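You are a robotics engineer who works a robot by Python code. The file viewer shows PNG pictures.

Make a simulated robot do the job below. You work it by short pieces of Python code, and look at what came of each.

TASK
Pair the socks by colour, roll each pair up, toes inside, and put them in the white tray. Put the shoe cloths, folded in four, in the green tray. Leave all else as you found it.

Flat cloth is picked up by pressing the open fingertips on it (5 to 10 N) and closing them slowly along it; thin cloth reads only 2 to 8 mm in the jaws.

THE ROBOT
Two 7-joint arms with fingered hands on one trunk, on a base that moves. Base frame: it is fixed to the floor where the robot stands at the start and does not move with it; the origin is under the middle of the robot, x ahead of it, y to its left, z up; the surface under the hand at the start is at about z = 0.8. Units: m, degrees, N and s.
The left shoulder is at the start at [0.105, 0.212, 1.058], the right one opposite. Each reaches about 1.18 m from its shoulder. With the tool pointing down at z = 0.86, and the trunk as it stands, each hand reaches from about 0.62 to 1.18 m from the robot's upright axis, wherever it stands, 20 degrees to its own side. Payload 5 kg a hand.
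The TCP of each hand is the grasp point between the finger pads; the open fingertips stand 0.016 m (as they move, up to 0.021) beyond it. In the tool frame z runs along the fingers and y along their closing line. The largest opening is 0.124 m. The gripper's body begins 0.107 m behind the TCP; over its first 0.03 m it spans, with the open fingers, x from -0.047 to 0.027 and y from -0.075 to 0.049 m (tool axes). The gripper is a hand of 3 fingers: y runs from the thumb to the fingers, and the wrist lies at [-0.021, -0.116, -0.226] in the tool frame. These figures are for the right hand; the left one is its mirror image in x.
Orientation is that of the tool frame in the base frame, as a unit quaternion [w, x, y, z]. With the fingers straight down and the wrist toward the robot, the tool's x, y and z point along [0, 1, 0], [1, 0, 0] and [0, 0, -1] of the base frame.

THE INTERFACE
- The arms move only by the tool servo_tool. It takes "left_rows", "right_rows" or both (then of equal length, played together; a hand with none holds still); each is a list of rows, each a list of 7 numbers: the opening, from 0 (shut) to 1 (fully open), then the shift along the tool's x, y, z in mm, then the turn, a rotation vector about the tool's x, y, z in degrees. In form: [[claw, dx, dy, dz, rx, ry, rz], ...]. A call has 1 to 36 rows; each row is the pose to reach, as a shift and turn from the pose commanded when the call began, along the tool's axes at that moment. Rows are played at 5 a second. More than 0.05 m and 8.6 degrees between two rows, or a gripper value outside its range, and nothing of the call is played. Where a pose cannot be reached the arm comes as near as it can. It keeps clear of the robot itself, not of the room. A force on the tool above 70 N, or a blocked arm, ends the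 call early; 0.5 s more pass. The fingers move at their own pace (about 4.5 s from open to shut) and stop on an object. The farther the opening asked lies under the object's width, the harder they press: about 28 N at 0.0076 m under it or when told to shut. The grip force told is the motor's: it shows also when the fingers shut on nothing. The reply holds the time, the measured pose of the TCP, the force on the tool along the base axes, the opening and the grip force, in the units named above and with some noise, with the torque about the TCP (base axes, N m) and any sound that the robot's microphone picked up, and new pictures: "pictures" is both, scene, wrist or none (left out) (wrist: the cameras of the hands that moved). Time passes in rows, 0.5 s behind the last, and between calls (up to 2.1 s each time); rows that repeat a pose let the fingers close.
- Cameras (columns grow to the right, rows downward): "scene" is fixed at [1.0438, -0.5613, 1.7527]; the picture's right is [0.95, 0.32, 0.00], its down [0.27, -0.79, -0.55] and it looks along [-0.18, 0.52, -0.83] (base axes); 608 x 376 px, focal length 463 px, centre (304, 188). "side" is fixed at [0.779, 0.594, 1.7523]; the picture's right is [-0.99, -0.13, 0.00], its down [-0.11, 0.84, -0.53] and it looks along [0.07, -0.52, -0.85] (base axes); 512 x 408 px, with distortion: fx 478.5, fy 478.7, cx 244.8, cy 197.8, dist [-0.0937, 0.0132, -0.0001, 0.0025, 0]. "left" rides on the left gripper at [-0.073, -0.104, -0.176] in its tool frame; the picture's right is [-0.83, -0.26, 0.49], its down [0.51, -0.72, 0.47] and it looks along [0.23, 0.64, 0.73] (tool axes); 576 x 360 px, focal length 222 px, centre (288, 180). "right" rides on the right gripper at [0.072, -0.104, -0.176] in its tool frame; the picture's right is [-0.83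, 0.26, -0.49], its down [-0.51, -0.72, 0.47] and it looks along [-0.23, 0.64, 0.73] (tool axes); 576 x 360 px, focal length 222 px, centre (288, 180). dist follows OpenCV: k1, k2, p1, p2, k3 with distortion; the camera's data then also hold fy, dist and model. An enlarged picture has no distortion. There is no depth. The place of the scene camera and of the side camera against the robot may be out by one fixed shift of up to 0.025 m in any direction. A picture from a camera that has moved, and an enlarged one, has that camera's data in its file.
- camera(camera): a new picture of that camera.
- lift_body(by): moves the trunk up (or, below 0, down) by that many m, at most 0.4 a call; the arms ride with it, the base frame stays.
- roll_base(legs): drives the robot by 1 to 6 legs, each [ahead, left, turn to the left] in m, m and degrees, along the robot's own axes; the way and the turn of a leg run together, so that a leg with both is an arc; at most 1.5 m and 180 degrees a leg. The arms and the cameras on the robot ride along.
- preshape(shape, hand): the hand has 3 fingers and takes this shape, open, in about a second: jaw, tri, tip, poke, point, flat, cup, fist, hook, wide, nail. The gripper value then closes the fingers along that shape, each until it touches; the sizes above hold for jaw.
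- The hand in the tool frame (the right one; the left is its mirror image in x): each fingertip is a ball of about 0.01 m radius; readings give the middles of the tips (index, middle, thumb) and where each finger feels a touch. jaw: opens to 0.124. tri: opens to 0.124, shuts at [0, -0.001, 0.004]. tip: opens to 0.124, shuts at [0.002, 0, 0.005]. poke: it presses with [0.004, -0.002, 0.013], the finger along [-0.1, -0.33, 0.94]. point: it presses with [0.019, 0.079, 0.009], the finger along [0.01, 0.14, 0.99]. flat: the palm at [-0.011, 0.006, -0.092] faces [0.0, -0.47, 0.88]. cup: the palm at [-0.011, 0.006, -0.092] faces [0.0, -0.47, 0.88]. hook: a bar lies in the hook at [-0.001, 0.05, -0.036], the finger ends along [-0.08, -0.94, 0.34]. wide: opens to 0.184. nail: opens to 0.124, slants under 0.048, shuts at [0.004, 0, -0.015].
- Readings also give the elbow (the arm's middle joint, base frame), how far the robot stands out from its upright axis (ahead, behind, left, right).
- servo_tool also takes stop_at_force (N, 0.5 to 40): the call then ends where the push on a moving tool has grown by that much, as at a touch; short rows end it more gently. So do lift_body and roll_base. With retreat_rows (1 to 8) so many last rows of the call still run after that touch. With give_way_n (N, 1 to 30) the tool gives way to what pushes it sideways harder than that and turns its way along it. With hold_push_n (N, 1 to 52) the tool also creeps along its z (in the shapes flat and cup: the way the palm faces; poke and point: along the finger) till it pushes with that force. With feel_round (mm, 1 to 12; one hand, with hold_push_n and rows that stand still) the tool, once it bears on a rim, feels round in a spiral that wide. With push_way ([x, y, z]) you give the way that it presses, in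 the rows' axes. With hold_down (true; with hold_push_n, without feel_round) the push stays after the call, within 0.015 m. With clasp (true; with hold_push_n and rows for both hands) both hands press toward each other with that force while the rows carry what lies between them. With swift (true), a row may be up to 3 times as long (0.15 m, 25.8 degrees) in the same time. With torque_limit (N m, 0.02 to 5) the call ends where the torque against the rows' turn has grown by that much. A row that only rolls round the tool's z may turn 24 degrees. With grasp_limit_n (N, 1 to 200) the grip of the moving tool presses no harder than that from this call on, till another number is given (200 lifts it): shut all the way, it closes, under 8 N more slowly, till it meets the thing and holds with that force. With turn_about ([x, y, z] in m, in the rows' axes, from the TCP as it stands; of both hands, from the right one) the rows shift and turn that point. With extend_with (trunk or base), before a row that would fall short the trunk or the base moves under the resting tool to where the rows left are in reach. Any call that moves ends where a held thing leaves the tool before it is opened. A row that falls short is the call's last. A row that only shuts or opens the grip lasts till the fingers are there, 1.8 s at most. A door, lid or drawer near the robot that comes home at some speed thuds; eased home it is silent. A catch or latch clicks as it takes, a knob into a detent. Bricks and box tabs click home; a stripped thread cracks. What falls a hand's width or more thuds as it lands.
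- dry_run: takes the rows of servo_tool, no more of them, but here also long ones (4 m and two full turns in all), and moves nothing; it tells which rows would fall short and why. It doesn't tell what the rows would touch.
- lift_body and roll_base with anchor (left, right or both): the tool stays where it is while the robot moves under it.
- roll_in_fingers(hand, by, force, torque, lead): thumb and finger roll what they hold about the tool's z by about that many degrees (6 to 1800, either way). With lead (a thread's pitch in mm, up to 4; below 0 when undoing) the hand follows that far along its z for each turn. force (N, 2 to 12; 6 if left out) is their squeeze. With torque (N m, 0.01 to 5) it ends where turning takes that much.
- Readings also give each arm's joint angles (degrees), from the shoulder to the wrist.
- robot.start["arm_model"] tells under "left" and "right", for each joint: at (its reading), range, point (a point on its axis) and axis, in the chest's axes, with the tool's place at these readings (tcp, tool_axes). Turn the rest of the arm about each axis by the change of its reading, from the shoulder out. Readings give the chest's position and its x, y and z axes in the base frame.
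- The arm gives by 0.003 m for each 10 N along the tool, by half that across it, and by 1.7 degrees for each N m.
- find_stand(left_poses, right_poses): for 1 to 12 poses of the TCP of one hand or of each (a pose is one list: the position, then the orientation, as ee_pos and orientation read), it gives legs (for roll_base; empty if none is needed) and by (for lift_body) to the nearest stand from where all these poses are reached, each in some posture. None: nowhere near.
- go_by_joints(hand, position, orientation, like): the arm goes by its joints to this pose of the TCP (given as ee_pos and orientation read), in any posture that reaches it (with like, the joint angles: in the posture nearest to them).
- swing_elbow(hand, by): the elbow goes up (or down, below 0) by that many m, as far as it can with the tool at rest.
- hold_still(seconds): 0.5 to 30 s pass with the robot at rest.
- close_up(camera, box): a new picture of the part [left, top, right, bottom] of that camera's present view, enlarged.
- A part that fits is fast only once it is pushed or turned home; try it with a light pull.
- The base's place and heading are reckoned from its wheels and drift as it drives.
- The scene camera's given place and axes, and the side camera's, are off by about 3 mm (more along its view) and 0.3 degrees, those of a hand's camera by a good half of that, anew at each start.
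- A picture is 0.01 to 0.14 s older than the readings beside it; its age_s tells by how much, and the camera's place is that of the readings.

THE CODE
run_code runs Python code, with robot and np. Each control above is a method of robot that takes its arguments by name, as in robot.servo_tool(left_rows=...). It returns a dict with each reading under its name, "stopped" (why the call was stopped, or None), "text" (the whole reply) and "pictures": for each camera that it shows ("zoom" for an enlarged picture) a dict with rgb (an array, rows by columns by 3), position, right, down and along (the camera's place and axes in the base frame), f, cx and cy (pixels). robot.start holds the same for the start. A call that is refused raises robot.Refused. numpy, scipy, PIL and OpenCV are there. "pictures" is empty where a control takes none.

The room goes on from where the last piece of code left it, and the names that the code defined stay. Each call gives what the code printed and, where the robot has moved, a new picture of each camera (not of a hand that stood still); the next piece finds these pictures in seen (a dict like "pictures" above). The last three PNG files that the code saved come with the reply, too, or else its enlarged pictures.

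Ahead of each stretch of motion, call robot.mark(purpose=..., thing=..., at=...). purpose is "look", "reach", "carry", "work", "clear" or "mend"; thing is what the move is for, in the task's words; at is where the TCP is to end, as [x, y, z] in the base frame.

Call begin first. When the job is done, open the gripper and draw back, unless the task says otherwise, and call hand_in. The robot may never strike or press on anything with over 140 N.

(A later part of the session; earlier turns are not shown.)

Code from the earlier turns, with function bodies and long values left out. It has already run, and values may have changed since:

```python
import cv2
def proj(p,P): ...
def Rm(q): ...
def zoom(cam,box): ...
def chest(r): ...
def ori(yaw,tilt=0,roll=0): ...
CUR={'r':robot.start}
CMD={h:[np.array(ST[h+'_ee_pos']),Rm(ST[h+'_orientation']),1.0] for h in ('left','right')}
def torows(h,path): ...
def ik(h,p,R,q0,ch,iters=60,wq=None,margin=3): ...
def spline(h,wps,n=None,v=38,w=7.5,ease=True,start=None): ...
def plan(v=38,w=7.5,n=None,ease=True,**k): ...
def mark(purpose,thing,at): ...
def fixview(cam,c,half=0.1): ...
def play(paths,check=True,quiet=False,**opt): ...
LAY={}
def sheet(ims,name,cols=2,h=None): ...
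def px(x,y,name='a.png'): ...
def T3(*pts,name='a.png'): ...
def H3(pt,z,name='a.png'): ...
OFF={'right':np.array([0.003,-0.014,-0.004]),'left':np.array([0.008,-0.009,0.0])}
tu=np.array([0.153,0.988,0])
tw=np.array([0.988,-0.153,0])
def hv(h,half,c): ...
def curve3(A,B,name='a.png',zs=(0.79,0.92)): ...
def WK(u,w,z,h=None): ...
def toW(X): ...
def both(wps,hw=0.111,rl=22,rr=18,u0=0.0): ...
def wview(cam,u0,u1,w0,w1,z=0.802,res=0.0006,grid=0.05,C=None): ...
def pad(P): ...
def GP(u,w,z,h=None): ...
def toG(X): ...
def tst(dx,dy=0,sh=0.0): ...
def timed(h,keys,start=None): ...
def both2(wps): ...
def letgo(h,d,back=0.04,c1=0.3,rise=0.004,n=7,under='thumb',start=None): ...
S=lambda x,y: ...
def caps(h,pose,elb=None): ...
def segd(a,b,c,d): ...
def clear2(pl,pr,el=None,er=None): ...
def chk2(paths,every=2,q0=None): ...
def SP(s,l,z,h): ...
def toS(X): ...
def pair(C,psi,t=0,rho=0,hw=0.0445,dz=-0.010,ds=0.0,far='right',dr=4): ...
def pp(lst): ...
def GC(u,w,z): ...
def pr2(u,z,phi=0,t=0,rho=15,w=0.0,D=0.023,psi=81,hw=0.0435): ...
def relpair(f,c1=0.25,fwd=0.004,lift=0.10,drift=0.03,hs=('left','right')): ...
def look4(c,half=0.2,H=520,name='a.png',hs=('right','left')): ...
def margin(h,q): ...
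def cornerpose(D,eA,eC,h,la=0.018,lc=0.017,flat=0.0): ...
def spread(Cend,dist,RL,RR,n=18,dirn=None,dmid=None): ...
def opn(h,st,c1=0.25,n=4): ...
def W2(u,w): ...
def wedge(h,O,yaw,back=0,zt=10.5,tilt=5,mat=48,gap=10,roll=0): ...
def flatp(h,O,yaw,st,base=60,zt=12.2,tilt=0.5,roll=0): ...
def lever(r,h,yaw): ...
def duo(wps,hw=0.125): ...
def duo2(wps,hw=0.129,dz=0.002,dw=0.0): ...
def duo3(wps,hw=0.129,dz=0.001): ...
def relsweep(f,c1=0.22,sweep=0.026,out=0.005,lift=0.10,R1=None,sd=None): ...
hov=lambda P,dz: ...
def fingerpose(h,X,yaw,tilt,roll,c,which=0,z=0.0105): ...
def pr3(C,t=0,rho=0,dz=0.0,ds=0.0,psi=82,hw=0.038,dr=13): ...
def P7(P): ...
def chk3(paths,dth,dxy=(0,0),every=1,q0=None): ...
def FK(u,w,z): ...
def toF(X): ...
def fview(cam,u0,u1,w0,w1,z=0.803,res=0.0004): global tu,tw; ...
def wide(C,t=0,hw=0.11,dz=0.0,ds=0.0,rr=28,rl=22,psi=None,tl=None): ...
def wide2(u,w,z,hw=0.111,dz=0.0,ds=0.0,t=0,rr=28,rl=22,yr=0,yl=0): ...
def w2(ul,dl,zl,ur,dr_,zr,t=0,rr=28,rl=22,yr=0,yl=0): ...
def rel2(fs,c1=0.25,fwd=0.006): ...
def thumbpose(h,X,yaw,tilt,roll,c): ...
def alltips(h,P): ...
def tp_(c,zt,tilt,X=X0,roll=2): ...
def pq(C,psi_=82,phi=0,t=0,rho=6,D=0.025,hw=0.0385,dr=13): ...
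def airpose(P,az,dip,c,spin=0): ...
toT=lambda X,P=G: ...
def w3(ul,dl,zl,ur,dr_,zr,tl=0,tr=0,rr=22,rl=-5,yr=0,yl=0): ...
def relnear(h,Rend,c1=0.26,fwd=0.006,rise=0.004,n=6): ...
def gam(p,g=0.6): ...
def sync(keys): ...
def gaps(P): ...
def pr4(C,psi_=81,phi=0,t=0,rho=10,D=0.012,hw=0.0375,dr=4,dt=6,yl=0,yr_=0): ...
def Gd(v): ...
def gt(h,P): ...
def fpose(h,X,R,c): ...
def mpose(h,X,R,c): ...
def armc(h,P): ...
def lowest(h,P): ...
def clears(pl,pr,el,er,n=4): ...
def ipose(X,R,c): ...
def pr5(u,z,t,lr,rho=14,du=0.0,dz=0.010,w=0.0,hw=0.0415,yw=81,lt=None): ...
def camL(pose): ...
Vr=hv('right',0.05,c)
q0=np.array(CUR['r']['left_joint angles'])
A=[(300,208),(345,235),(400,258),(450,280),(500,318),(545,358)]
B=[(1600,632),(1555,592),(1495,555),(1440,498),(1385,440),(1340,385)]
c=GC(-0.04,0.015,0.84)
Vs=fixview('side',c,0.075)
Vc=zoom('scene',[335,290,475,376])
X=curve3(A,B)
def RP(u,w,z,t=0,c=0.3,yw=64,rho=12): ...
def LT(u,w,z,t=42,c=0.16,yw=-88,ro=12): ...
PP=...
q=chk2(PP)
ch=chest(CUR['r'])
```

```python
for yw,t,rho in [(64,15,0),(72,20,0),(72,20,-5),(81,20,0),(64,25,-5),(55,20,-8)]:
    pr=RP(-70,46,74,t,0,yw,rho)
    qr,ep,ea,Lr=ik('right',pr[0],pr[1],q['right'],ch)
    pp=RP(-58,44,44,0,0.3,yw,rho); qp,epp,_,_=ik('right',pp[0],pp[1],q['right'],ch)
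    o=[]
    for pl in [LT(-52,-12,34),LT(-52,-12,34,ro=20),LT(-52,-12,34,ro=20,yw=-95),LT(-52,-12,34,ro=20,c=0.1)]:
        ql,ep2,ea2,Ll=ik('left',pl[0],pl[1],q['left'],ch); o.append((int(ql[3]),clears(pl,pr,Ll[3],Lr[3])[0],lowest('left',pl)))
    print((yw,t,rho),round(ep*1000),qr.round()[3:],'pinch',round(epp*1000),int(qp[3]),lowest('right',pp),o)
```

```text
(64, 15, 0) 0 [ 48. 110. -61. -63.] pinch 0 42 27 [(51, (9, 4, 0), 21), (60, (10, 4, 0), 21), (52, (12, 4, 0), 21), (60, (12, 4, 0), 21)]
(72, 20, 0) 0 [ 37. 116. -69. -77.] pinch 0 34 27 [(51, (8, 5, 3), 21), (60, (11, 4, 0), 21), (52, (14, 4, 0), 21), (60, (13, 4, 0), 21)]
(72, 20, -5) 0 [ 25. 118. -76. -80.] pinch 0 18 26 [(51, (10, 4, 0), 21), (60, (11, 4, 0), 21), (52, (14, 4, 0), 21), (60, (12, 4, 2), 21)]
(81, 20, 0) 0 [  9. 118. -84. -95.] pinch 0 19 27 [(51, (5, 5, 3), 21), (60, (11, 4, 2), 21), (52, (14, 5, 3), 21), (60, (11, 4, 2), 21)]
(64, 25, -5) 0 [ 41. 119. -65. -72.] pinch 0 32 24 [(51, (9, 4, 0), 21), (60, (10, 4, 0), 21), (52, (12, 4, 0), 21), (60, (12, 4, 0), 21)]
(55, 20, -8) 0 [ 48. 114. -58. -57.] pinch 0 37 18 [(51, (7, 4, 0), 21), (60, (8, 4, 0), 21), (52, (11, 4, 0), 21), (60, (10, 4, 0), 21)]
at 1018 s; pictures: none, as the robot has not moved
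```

```python
def RP(u,w,z,t=0,c=0.3,yw=66,rho=2): return (GC(u/1000,w/1000,0.8+z/1000)+OFF['right'],ori(yw,t,-rho),c)
def LT(u,w,z,t=40,c=0.15,yw=-92,ro=20):
    "left pose from the thumb tip's middle"
    R=ori(yw,t,ro); g=0.0105+0.062*c
    return (GC(u/1000,w/1000,0.8+z/1000)-R@np.array([0,-g,0.004])+OFF['left'],R,c)
PP=plan(right=[RP(-115,-5,180,7,0.55,58,1),RP(-58,44,92)],left=[(GC(0.02,-0.08,0.955)+OFF['left'],ori(-96,5,20),0.22),LT(45,-35,72)])
q=chk2(PP)
print([lowest('left',x) for x in PP['left']],[lowest('right',x) for x in PP['right']])
mark('mend','yellow shoe cloth',RP(-58,44,44)[0])
r=play(PP)
c=GC(-0.045,0.025,0.85)
V=look4(c,half=0.10,H=480,name='a.png')
sheet(V[:2],'a.png',h=640); sheet([gam(v,0.8) for v in V[2:]],'b.png',h=600)
```

```text
0 (np.float64(0.109), 6, 3) {'left': (0, 0, 74), 'right': (0, 0, 97)}
2 (np.float64(0.094), 6, 3) {'left': (0, 0, 76), 'right': (0, 0, 92)}
4 (np.float64(0.077), 5, 2) {'left': (0, 0, 78), 'right': (0, 0, 85)}
6 (np.float64(0.066), 5, 2) {'left': (0, 0, 78), 'right': (0, 0, 76)}
8 (np.float64(0.06), 5, 3) {'left': (0, 0, 76), 'right': (0, 0, 67)}
10 (np.float64(0.055), 5, 3) {'left': (0, 0, 72), 'right': (0, 0, 56)}
12 (np.float64(0.047), 4, 3) {'left': (0, 0, 65), 'right': (0, 0, 47)}
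13 (np.float64(0.046), 4, 3) {'left': (0, 0, 65), 'right': (0, 0, 45)}
{'left': array([ 92.,  25., -64.,  65., 135., -43., -93.]), 'right': array([108.,  26., -71.,  46., 101., -66., -54.])}
[81, 82, 84, 84, 83, 83, 81, 75, 68, 62, 58, 47, 42, 41] [173, 171, 167, 142, 130, 121, 115, 112, 112, 107, 83, 59, 44, 40]
t 1021.5 stopped: None
  right [1.1965, -0.3119, 0.8903] w 0.0397 gf 4.7 F [0.1, -0.1, 0.1] q [107.5, 25.5, -70.6, 45.6, 100.5, -66.9, -55.0] elb [0.7299, -0.5231, 1.114]
  left [1.1305, -0.1998, 0.891] w 0.0177 gf 0.1 F [-0.2, -0.9, -0.5] q [91.3, 25.1, -63.0, 64.7, 134.5, -43.6, -93.0] elb [0.6969, 0.251, 0.9991]
   left joints allow a turn about the tool's z of: [110.0, -70.0] | right joints allow a turn about the tool's z of: [170.0, -20.0]
at 1021 s; pictures: scene, right, left, side, a.png, b.png
```

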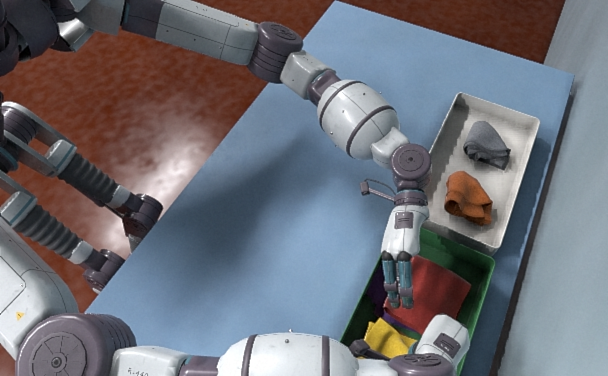

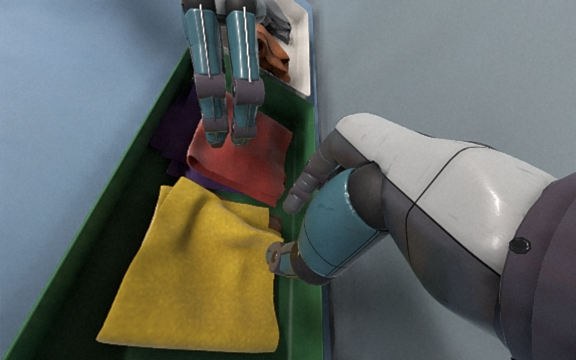

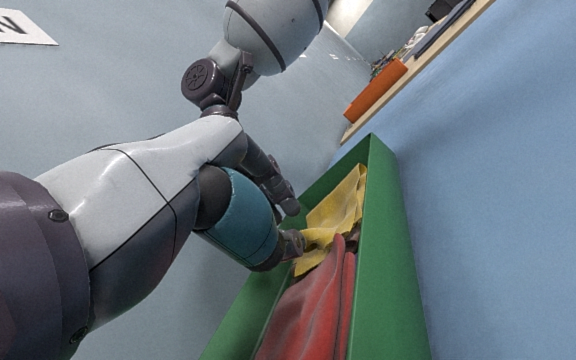

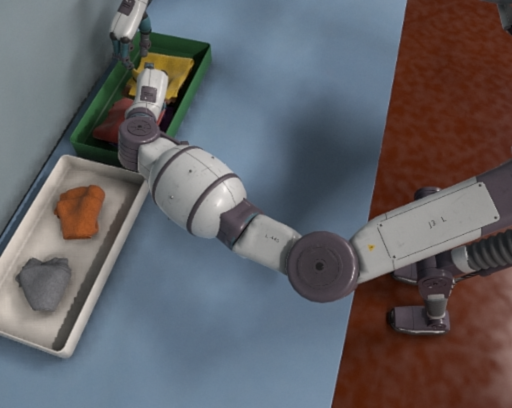

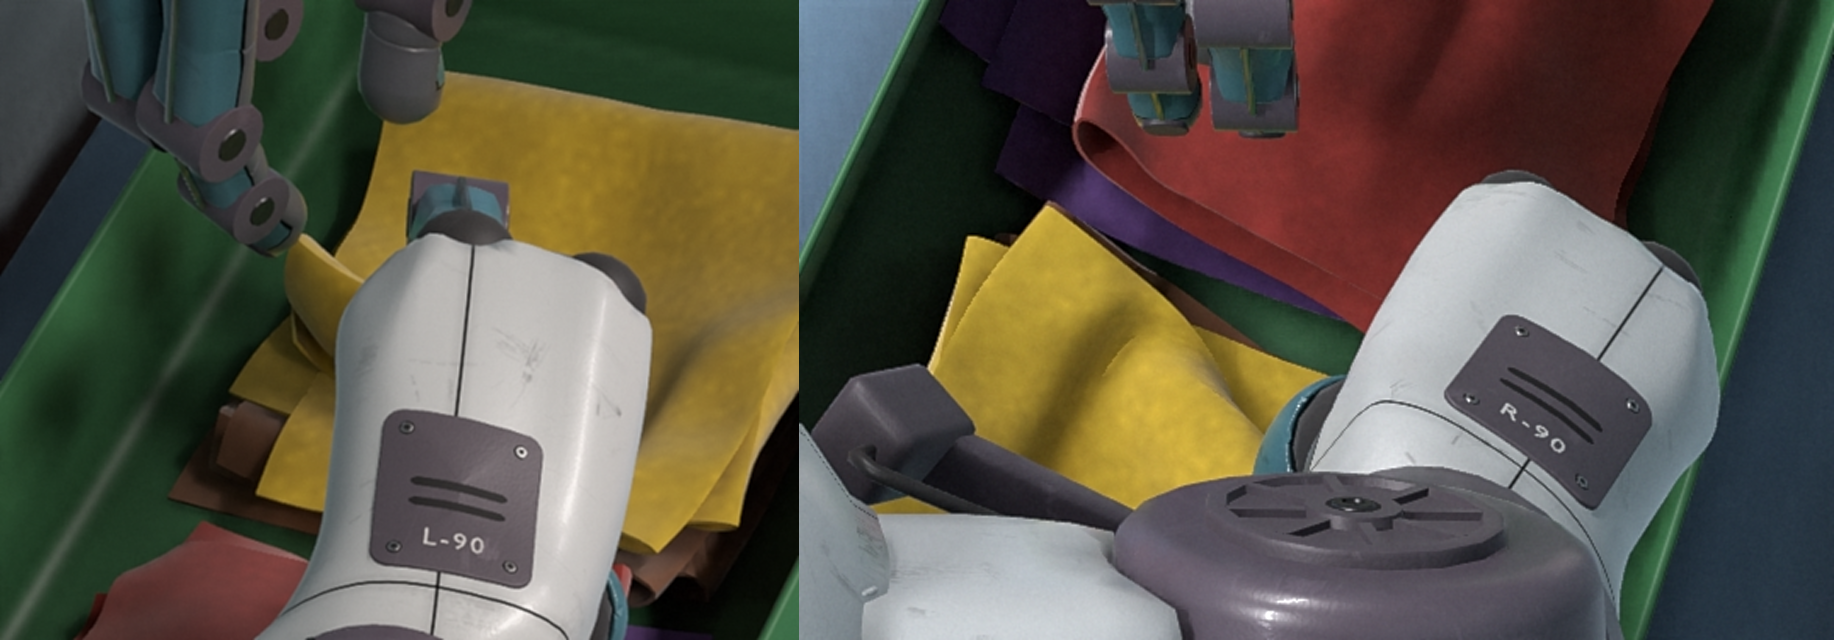

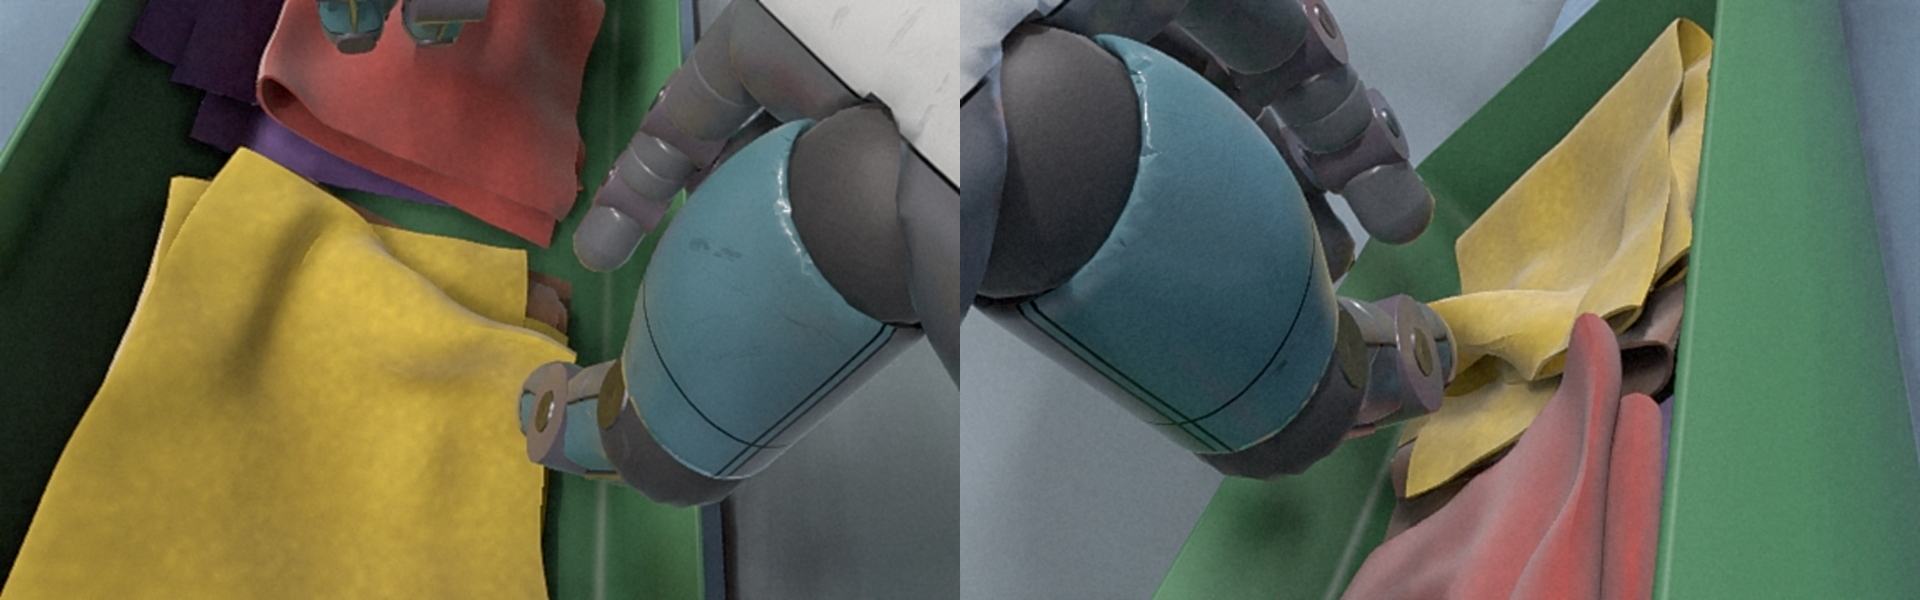

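```python
LAY['ab']=LAY['b.png']
def rayerr(pt,X,name='b.png'):
    p,u,v=px(*pt,name=name); d=p['along']+p['right']*(u-p['cx'])/p['f']+p['down']*(v-p['cy'])/p['f']; d=d/np.linalg.norm(d)
    e=X-p['position']; e=e-d*(e@d); return np.round(np.array([e@tu,e@tw,e[2]])*1000,1)
G=lambda u,w,z: GC(u/1000,w/1000,0.8+z/1000)
print('right: true minus ray',rayerr((577,358),G(-60.5,59,57.7)),rayerr((527,252),G(-5,55.1,18)),rayerr((243,148),G(-5.6,-59.7,31.7)),rayerr((548,246),G(3.3,68.6,11.7)))
print('left',rayerr((1408,497),G(-5,55.1,18)),rayerr((1640,310),G(-5.6,-59.7,31.7)))
for nm,a,b in [('3rd',(527,252),(1408,497)),('near',(243,148),(1640,310)),('red tube top',(280,78),(1588,315)),('red low',(262,100),(1640,396))]:
    X,e=T3(a,b,name='b.png'); print(nm,toG(X),e)
print(CUR['r']['right_fingertips'],CUR['r']['left_fingertips'])
print([toG(np.array(x)-OFF['right']) for x in CUR['r']['right_fingertips']] if not isinstance(CUR['r']['right_fingertips'],str) else '')
Vl=hv('left',0.05,G(-35,10,35)); sheet([gam(Vl,0.8)],'c.png',h=900)
```

```text
right: true minus ray [-0.9  0.3 -0.2] [0.3 0.  0.2] [ 0.4 -1.1  0.2] [-0.5  1.   0.2]
left [-2.9 -2.9 -1.3] [-3.5 -5.1  0.1]
3rd [-3.6 57.  17.8] [0.0022 0.0022]
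near [ -4.  -56.3  30.6] [0.0026 0.0026]
red tube top [ 15.4 -55.6  46.4] [0. 0.]
red low [ 20.5 -55.7  25.3] [0.003 0.003]
[[0.0012, 0.025, 0.0039], [-0.0132, -0.0044, -0.0574], [0.0013, -0.0276, 0.0036]] [[-0.0078, 0.0188, 0.0052], [0.0165, 0.0191, 0.0042], [0.0, -0.0176, 0.0032]]
[array([   91.1, -1188.5,  -793.1]), array([   59.9, -1198.2,  -854.4]), array([   39.2, -1180.3,  -793.4])]
at 1021 s; pictures: c.png
```

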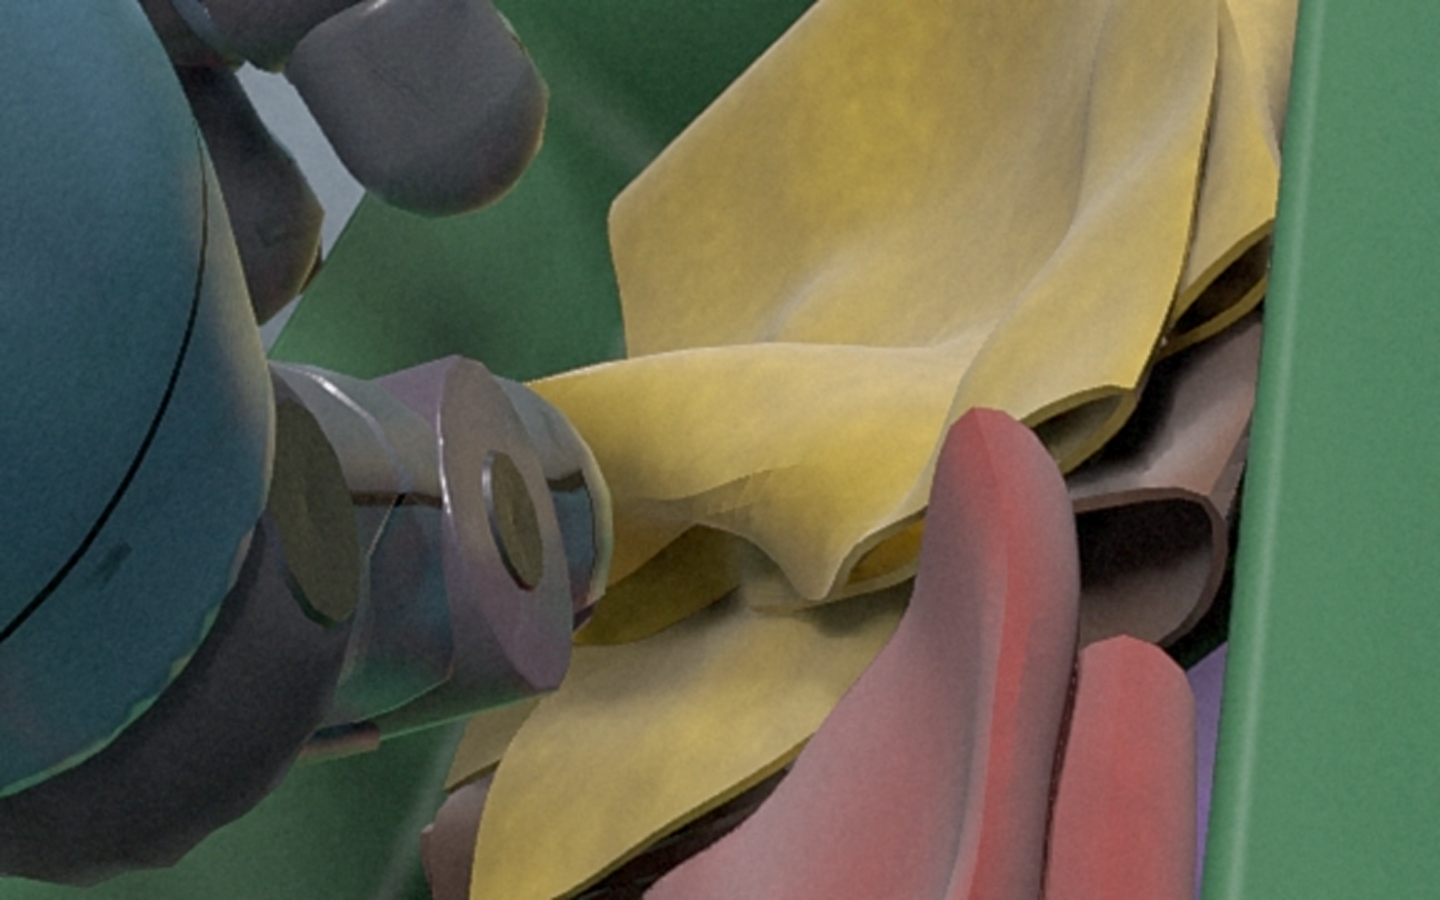

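```python
keys=[(4,)+RP(-58,44,46,c=0.3),(5,)+RP(-58,44,42,c=0.28),(11,)+RP(-59,44,42,c=0.0),(13,)+RP(-59,44,42,c=0.0),(19,)+RP(-66,43,72,t=14,c=0.0)]
Pr={'right':timed('right',keys)}
chk2(Pr,every=4)
mark('mend','yellow shoe cloth',Pr['right'][-1][0])
r=play(Pr)
c=GC(-0.045,0.015,0.85)
V=look4(c,half=0.10,H=480,name='a.png')
sheet(V[:2],'a.png',h=640); sheet([gam(hv('right',0.09,c),0.8),gam(hv('left',0.07,c),0.8)],'b.png',h=600)
```

```text
0 (np.float64(0.044), 4, 3) {'left': (0, 0, 64), 'right': (0, 0, 45)}
4 (np.float64(0.036), 4, 3) {'left': (0, 0, 64), 'right': (0, 0, 43)}
8 (np.float64(0.038), 4, 3) {'left': (0, 0, 64), 'right': (0, 0, 43)}
12 (np.float64(0.039), 4, 3) {'left': (0, 0, 64), 'right': (0, 0, 43)}
16 (np.float64(0.048), 4, 3) {'left': (0, 0, 64), 'right': (0, 0, 47)}
18 (np.float64(0.054), 4, 3) {'left': (0, 0, 64), 'right': (0, 0, 49)}
{'left': array([ 91.,  25., -63.,  65., 134., -43., -93.]), 'right': array([100.,  30., -63.,  49., 109., -60., -63.])}
t 1027.0 stopped: None
  right [1.1943, -0.3186, 0.8685] w 0.0071 gf 28.1 F [0.1, -0.4, -0.6] q [100.1, 29.7, -62.4, 49.0, 108.6, -60.6, -63.4] elb [0.7029, -0.556, 1.0659]
   right joints allow a turn about the tool's z of: [180.0, -20.0]
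at 1027 s; pictures: scene, right, side, a.png, b.png
```

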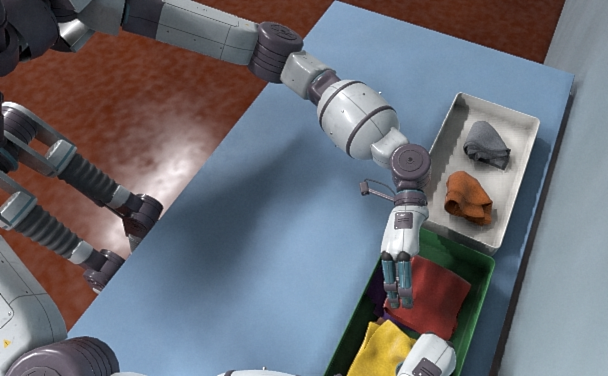

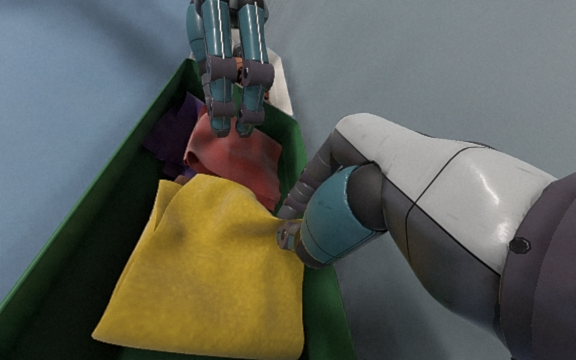

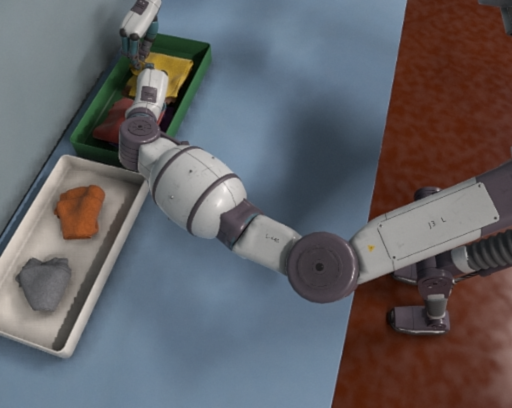

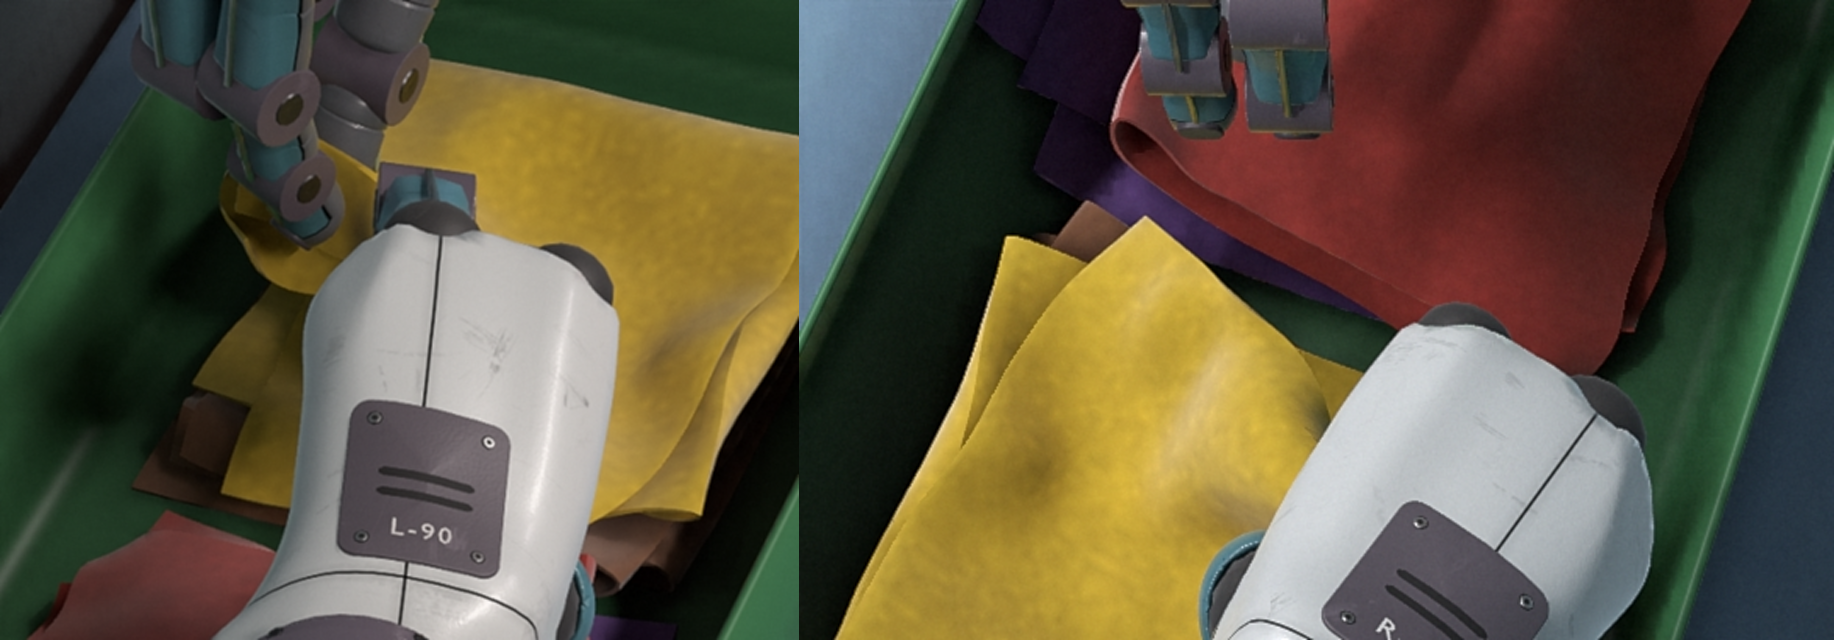

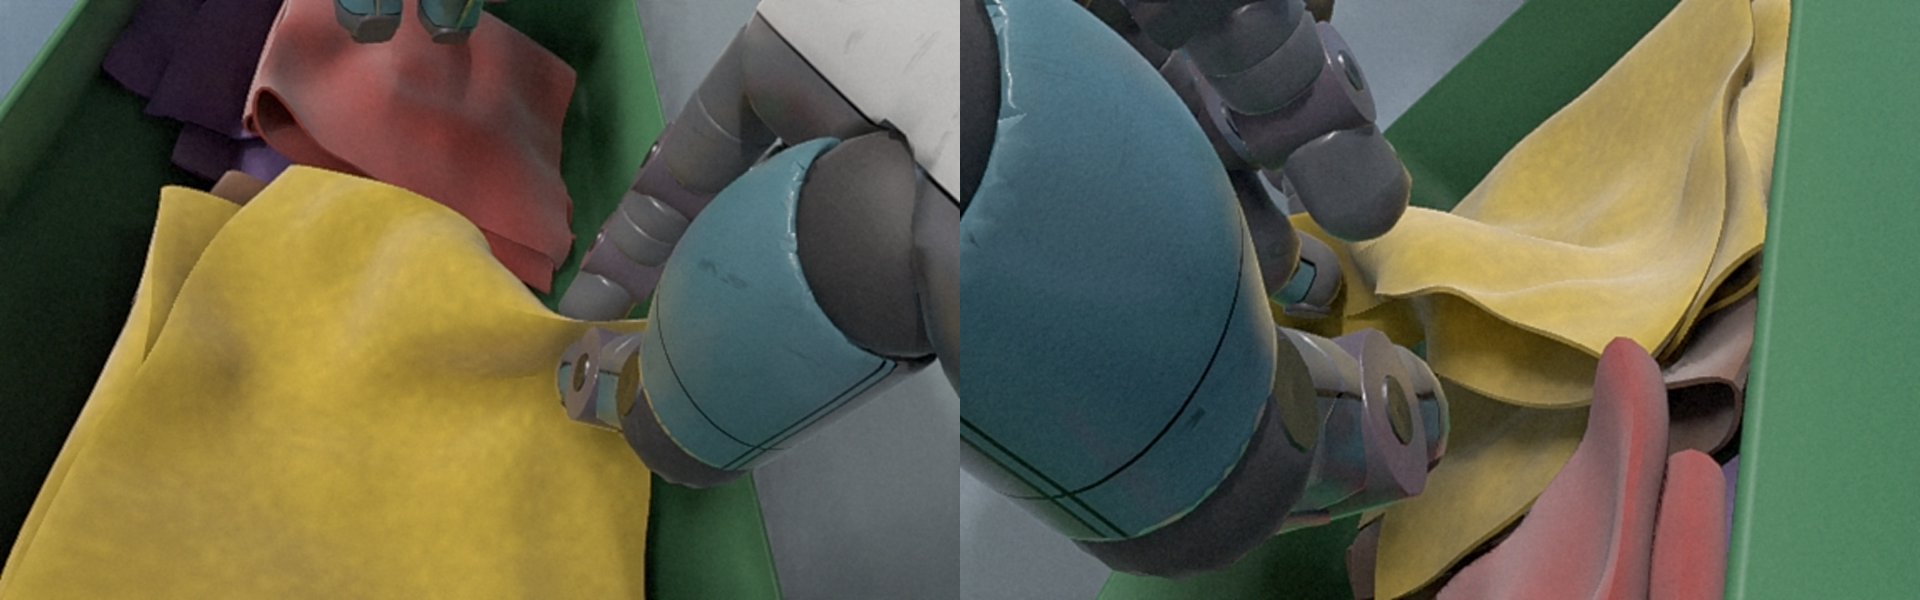

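```python
Vs=fixview('side',G(-60,50,60),0.045); Vl=hv('left',0.045,G(-45,15,45))
sheet([gam(Vs,0.75),gam(Vl,0.7)],'c.png',h=690)
```

```text
at 1027 s; pictures: c.png
```

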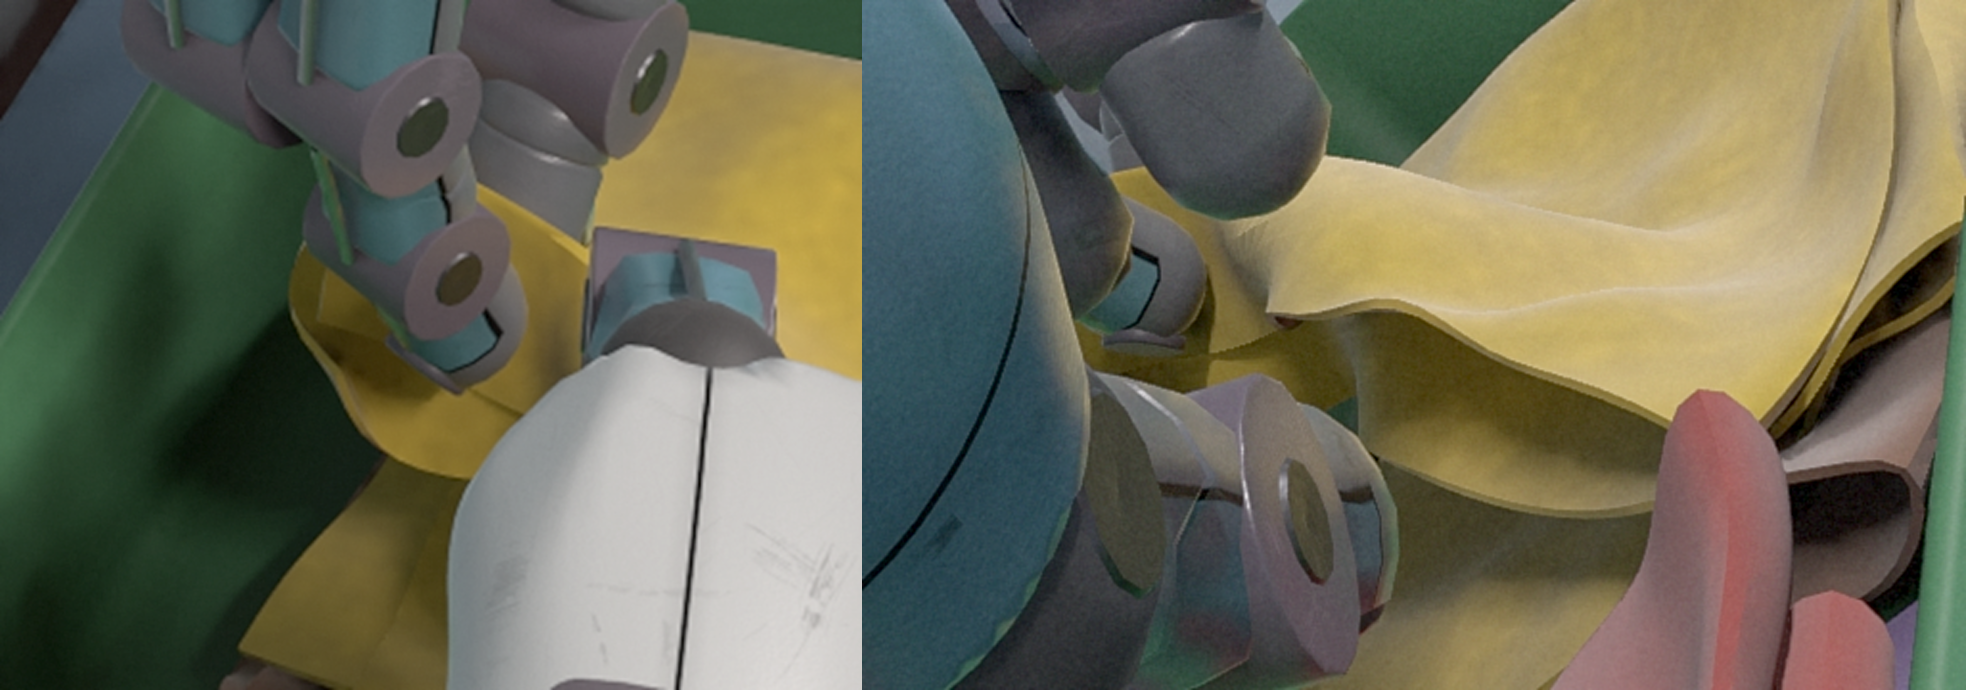

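```python
for nm,a in [('2nd a',(1362,400)),('2nd b',(1380,455)),('2nd c',(1470,497)),('2nd d',(1570,517)),('2nd e',(1650,510)),('top a',(1272,312)),('top b',(1390,305)),('top c',(1500,358)),('top d',(1660,425))]:
    print(nm,[toG(H3(a,0.8+z/1000,name='c.png')+np.array([-0.004,-0.002,0]))[:2].round().tolist()+[z] for z in (24,32,40,48,56,64)])
for a in [(1145,217),(1210,275),(1290,345),(1328,405)]:
    print(a,[toG(H3(a,0.8+z/1000))[:2].round().tolist()+[z] for z in (30,45,60)])
for a in [(295,166),(380,180),(450,208),(487,240)]:
    print('R',a,[toG(H3(a,0.8+z/1000,name='b.png'))[:2].round().tolist()+[z] for z in (30,45,60)])
```

```text
2nd a [[-100.0, 72.0, 24], [-78.0, 52.0, 32], [-57.0, 33.0, 40], [-35.0, 13.0, 48], [-14.0, -7.0, 56], [8.0, -26.0, 64]]
2nd b [[-76.0, 56.0, 24], [-57.0, 38.0, 32], [-37.0, 20.0, 40], [-17.0, 1.0, 48], [3.0, -17.0, 56], [23.0, -36.0, 64]]
2nd c [[-47.0, 24.0, 24], [-29.0, 8.0, 32], [-12.0, -8.0, 40], [6.0, -24.0, 48], [24.0, -40.0, 56], [41.0, -56.0, 64]]
2nd d [[-27.0, -3.0, 24], [-11.0, -17.0, 32], [6.0, -31.0, 40], [22.0, -44.0, 48], [38.0, -58.0, 56], [54.0, -72.0, 64]]
2nd e [[-18.0, -19.0, 24], [-2.0, -32.0, 32], [13.0, -45.0, 40], [28.0, -57.0, 48], [44.0, -70.0, 56], [59.0, -83.0, 64]]
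top a [[-171.0, 134.0, 24], [-144.0, 110.0, 32], [-117.0, 86.0, 40], [-90.0, 61.0, 48], [-63.0, 37.0, 56], [-36.0, 13.0, 64]]
top b [[-129.0, 78.0, 24], [-106.0, 57.0, 32], [-82.0, 37.0, 40], [-58.0, 18.0, 48], [-34.0, -3.0, 56], [-10.0, -23.0, 64]]
top c [[-80.0, 30.0, 24], [-60.0, 13.0, 32], [-40.0, -3.0, 40], [-20.0, -19.0, 48], [0.0, -36.0, 56], [20.0, -52.0, 64]]
top d [[-34.0, -17.0, 24], [-18.0, -30.0, 32], [-1.0, -42.0, 40], [16.0, -55.0, 48], [32.0, -68.0, 56], [49.0, -81.0, 64]]
(1145, 217) [[-1.0, -45.0, 30], [-6.0, -45.0, 45], [-12.0, -45.0, 60]]
(1210, 275) [[-7.0, -24.0, 30], [-13.0, -24.0, 45], [-18.0, -25.0, 60]]
(1290, 345) [[-15.0, 1.0, 30], [-20.0, 0.0, 45], [-26.0, -1.0, 60]]
(1328, 405) [[-25.0, 15.0, 30], [-30.0, 14.0, 45], [-35.0, 13.0, 60]]
R (295, 166) [[2.0, -42.0, 30], [-13.0, -45.0, 45], [-28.0, -47.0, 60]]
R (380, 180) [[10.0, -14.0, 30], [-6.0, -19.0, 45], [-22.0, -24.0, 60]]
R (450, 208) [[9.0, 12.0, 30], [-7.0, 6.0, 45], [-23.0, -1.0, 60]]
R (487, 240) [[-0.0, 28.0, 30], [-15.0, 20.0, 45], [-30.0, 12.0, 60]]
at 1027 s; pictures: none, as the robot has not moved
```

```python
def dots(p,Xs,col=(0,255,0),r=None):
    im=np.ascontiguousarray(p['rgb']).copy()
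    for X in Xs:
        u,v,z=proj(p,np.array(X)); cv2.circle(im,(int(round(u)),int(round(v))),int(round(0.0105*p['f']/z)),col,1)
    q=dict(p); q['rgb']=im; return q
def tipsT(h):
    r=CUR['r']; R=Rm(r[h+'_orientation']); return [np.array(r[h+'_ee_pos'])-OFF[h]+R@np.array(t) for t in r[h+'_fingertips']]
print([toG(x) for x in tipsT('left')],[toG(x) for x in tipsT('right')])
c=np.mean(tipsT('left'),axis=0)
sheet([dots(fixview('scene',c,0.05),tipsT('left')),dots(hv('right',0.04,c),tipsT('left'))],'c.png',h=600)
ch=chest(CUR['r']); q={h:np.array(CUR['r'][h+'_joint angles']) for h in CMD}
for pr in [RP(-70,43,84,25,0),RP(-70,43,84,14,0),RP(-70,43,84,25,0,66,-4)]:
  for pl in [LT(-42,-4,33,40,0.24,-92,20),LT(-42,-4,33,40,0.24,-102,20),LT(-42,-4,33,42,0.22,-108,20),LT(-42,-8,33,40,0.24,-102,24)]:
    qr,ep,ea,Lr=ik('right',pr[0],pr[1],q['right'],ch); ql,ep2,ea2,Ll=ik('left',pl[0],pl[1],q['left'],ch)
    cm=caps('left',pl)[8][1]
    print(int(qr[3]),round(ep2*1000),int(ql[3]),clears(pl,pr,Ll[3],Lr[3]),lowest('left',pl),'cam',toG(cm).round(),'knuckle',toG(caps('left',pl)[0][1]).round())
```

```text
[array([ 12.5, -38.4,  93.6]), array([ 20.8, -16.7, 100.8]), array([ 45. , -35.2,  71.5])] [array([-55.4,  41.5,  70.2]), array([-88.3,  47.6, 140.2]), array([-74.5,  43.8,  68. ])]
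50 0 54 [(1, 4, 0), (7, 4, 2), (7, 5, 2), (7, 5, 3)] 20 cam [  95. -150.   93.] knuckle [ -3. -26.  59.]
50 0 41 [(7, 4, 0), (9, 5, 3), (10, 5, 2), (13, 4, 2)] 14 cam [ 118. -124.   93.] knuckle [ -0. -18.  59.]
50 0 27 [(10, 4, 0), (10, 5, 3), (11, 5, 2), (14, 4, 2)] 5 cam [ 133. -107.   87.] knuckle [  2. -14.  57.]
50 0 48 [(11, 4, 0), (17, 4, 2), (17, 5, 3), (18, 5, 2)] 16 cam [ 113. -138.   86.] knuckle [ -1. -26.  58.]
49 0 54 [(1, 4, 0), (6, 4, 2), (10, 5, 3), (11, 5, 2)] 20 cam [  95. -150.   93.] knuckle [ -3. -26.  59.]
49 0 41 [(7, 4, 0), (12, 4, 2), (12, 5, 3), (14, 5, 2)] 14 cam [ 118. -124.   93.] knuckle [ -0. -18.  59.]
49 0 27 [(10, 4, 0), (12, 5, 3), (14, 4, 2), (14, 5, 2)] 5 cam [ 133. -107.   87.] knuckle [  2. -14.  57.]
49 0 48 [(11, 4, 0), (16, 4, 2), (20, 5, 3), (21, 4, 1)] 16 cam [ 113. -138.   86.] knuckle [ -1. -26.  58.]
41 0 54 [(1, 4, 0), (6, 4, 2), (10, 5, 2), (11, 5, 3)] 20 cam [  95. -150.   93.] knuckle [ -3. -26.  59.]
41 0 41 [(7, 4, 0), (12, 4, 2), (13, 5, 2), (14, 5, 3)] 14 cam [ 118. -124.   93.] knuckle [ -0. -18.  59.]
41 0 27 [(10, 4, 0), (14, 4, 2), (14, 5, 2), (15, 5, 3)] 5 cam [ 133. -107.   87.] knuckle [  2. -14.  57.]
41 0 48 [(11, 4, 0), (16, 4, 2), (21, 5, 2), (21, 5, 3)] 16 cam [ 113. -138.   86.] knuckle [ -1. -26.  58.]
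at 1027 s; pictures: c.png
```

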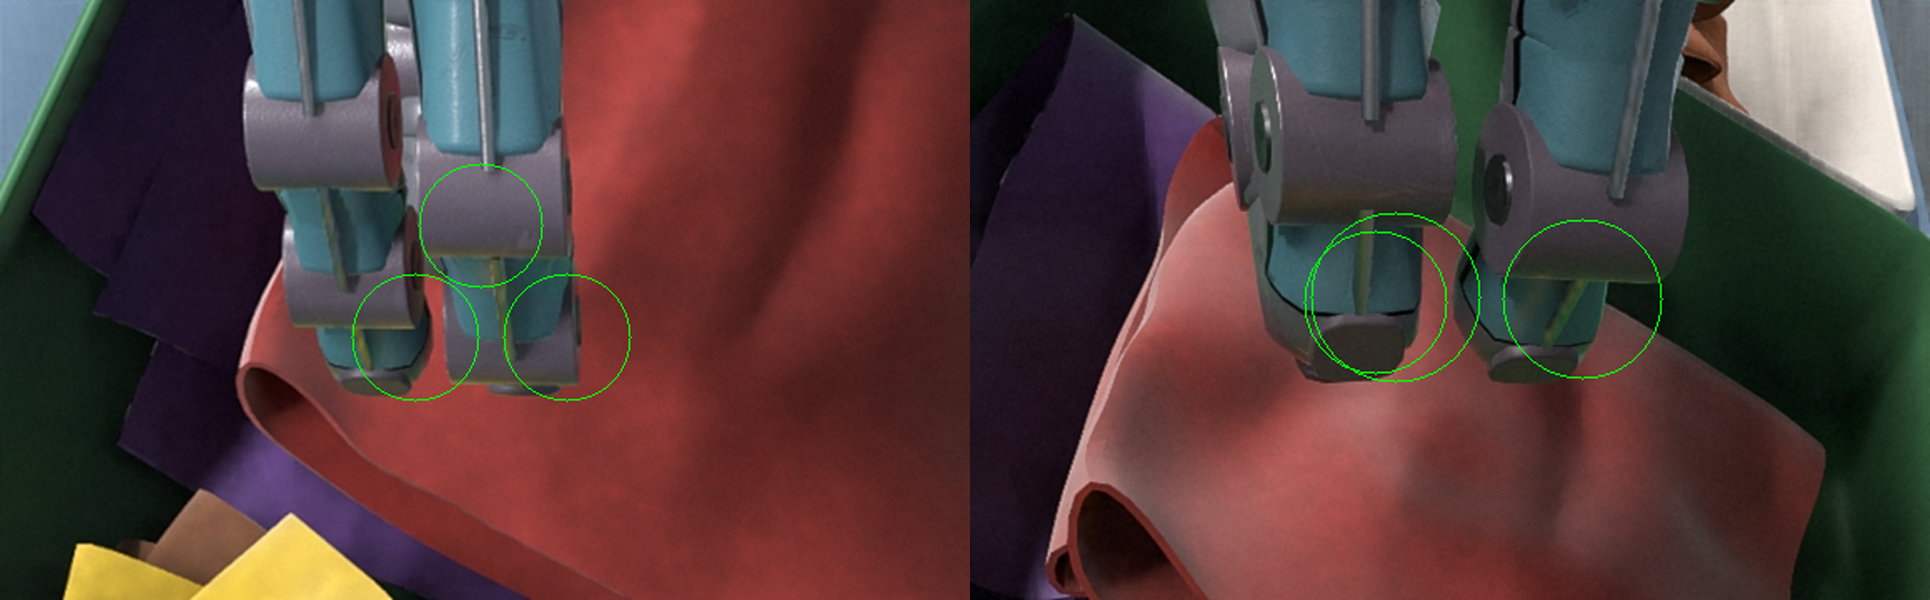

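```python
OFFL_old=OFF['left'].copy(); OFF['left']=OFF['left']+0.003*tu+0.006*tw
def LT(u,w,z,t=40,c=0.24,yw=-102,ro=23):
    "left pose from the thumb tip's middle"
    R=ori(yw,t,ro); g=0.0105+0.062*c
    return (GC(u/1000,w/1000,0.8+z/1000)-R@np.array([0,-g,0.004])+OFF['left'],R,c)
P=sync([(4,dict(right=RP(-69,43,81,17,0),left=LT(18,-12,60,c=0.22,yw=-99,ro=22))),(7,dict(right=RP(-70,43,84,18,0),left=LT(-3,-4,41)))])
chk2(P); print([lowest('left',x) for x in P['left']])
mark('mend','yellow shoe cloth',P['left'][-1][0])
r=play(P)
c=G(-30,0,45)
sheet([gam(fixview('scene',G(-20,0,45),0.06),0.8),gam(hv('left',0.05,c),0.7)],'a.png',h=600)
sheet([gam(fixview('side',c,0.08),0.8),gam(hv('right',0.08,c),0.8)],'b.png',h=600)
```

```text
0 (np.float64(0.052), 4, 3) {'left': (0, 0, 62), 'right': (0, 0, 49)}
2 (np.float64(0.034), 4, 2) {'left': (0, 0, 54), 'right': (0, 0, 49)}
4 (np.float64(0.019), 4, 2) {'left': (0, 0, 48), 'right': (0, 0, 50)}
6 (np.float64(0.01), 4, 2) {'left': (0, 0, 43), 'right': (0, 0, 50)}
{'left': array([  94.,   13.,  -61.,   44.,  137.,  -57., -106.]), 'right': array([ 99.,  31., -60.,  50., 111., -60., -65.])}
[40, 47, 51, 44, 35, 25, 20]
t 1028.8 stopped: None
  left [1.1567, -0.2535, 0.8628] w 0.0282 gf 0.0 F [-0.2, -1.1, -0.2] q [93.6, 12.5, -60.7, 43.8, 136.4, -57.1, -105.6] elb [0.7292, 0.15, 1.0039]
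  right [1.1934, -0.3227, 0.8818] w 0.0071 gf 28.5 F [0.3, -0.4, -0.4] q [98.6, 30.8, -59.6, 50.1, 110.9, -60.1, -65.3] elb [0.6961, -0.565, 1.0602]
   left joints allow a turn about the tool's z of: [30.0, -80.0] | right joints allow a turn about the tool's z of: [190.0, -30.0]
at 1029 s; pictures: scene, right, left, side, a.png, b.png
```

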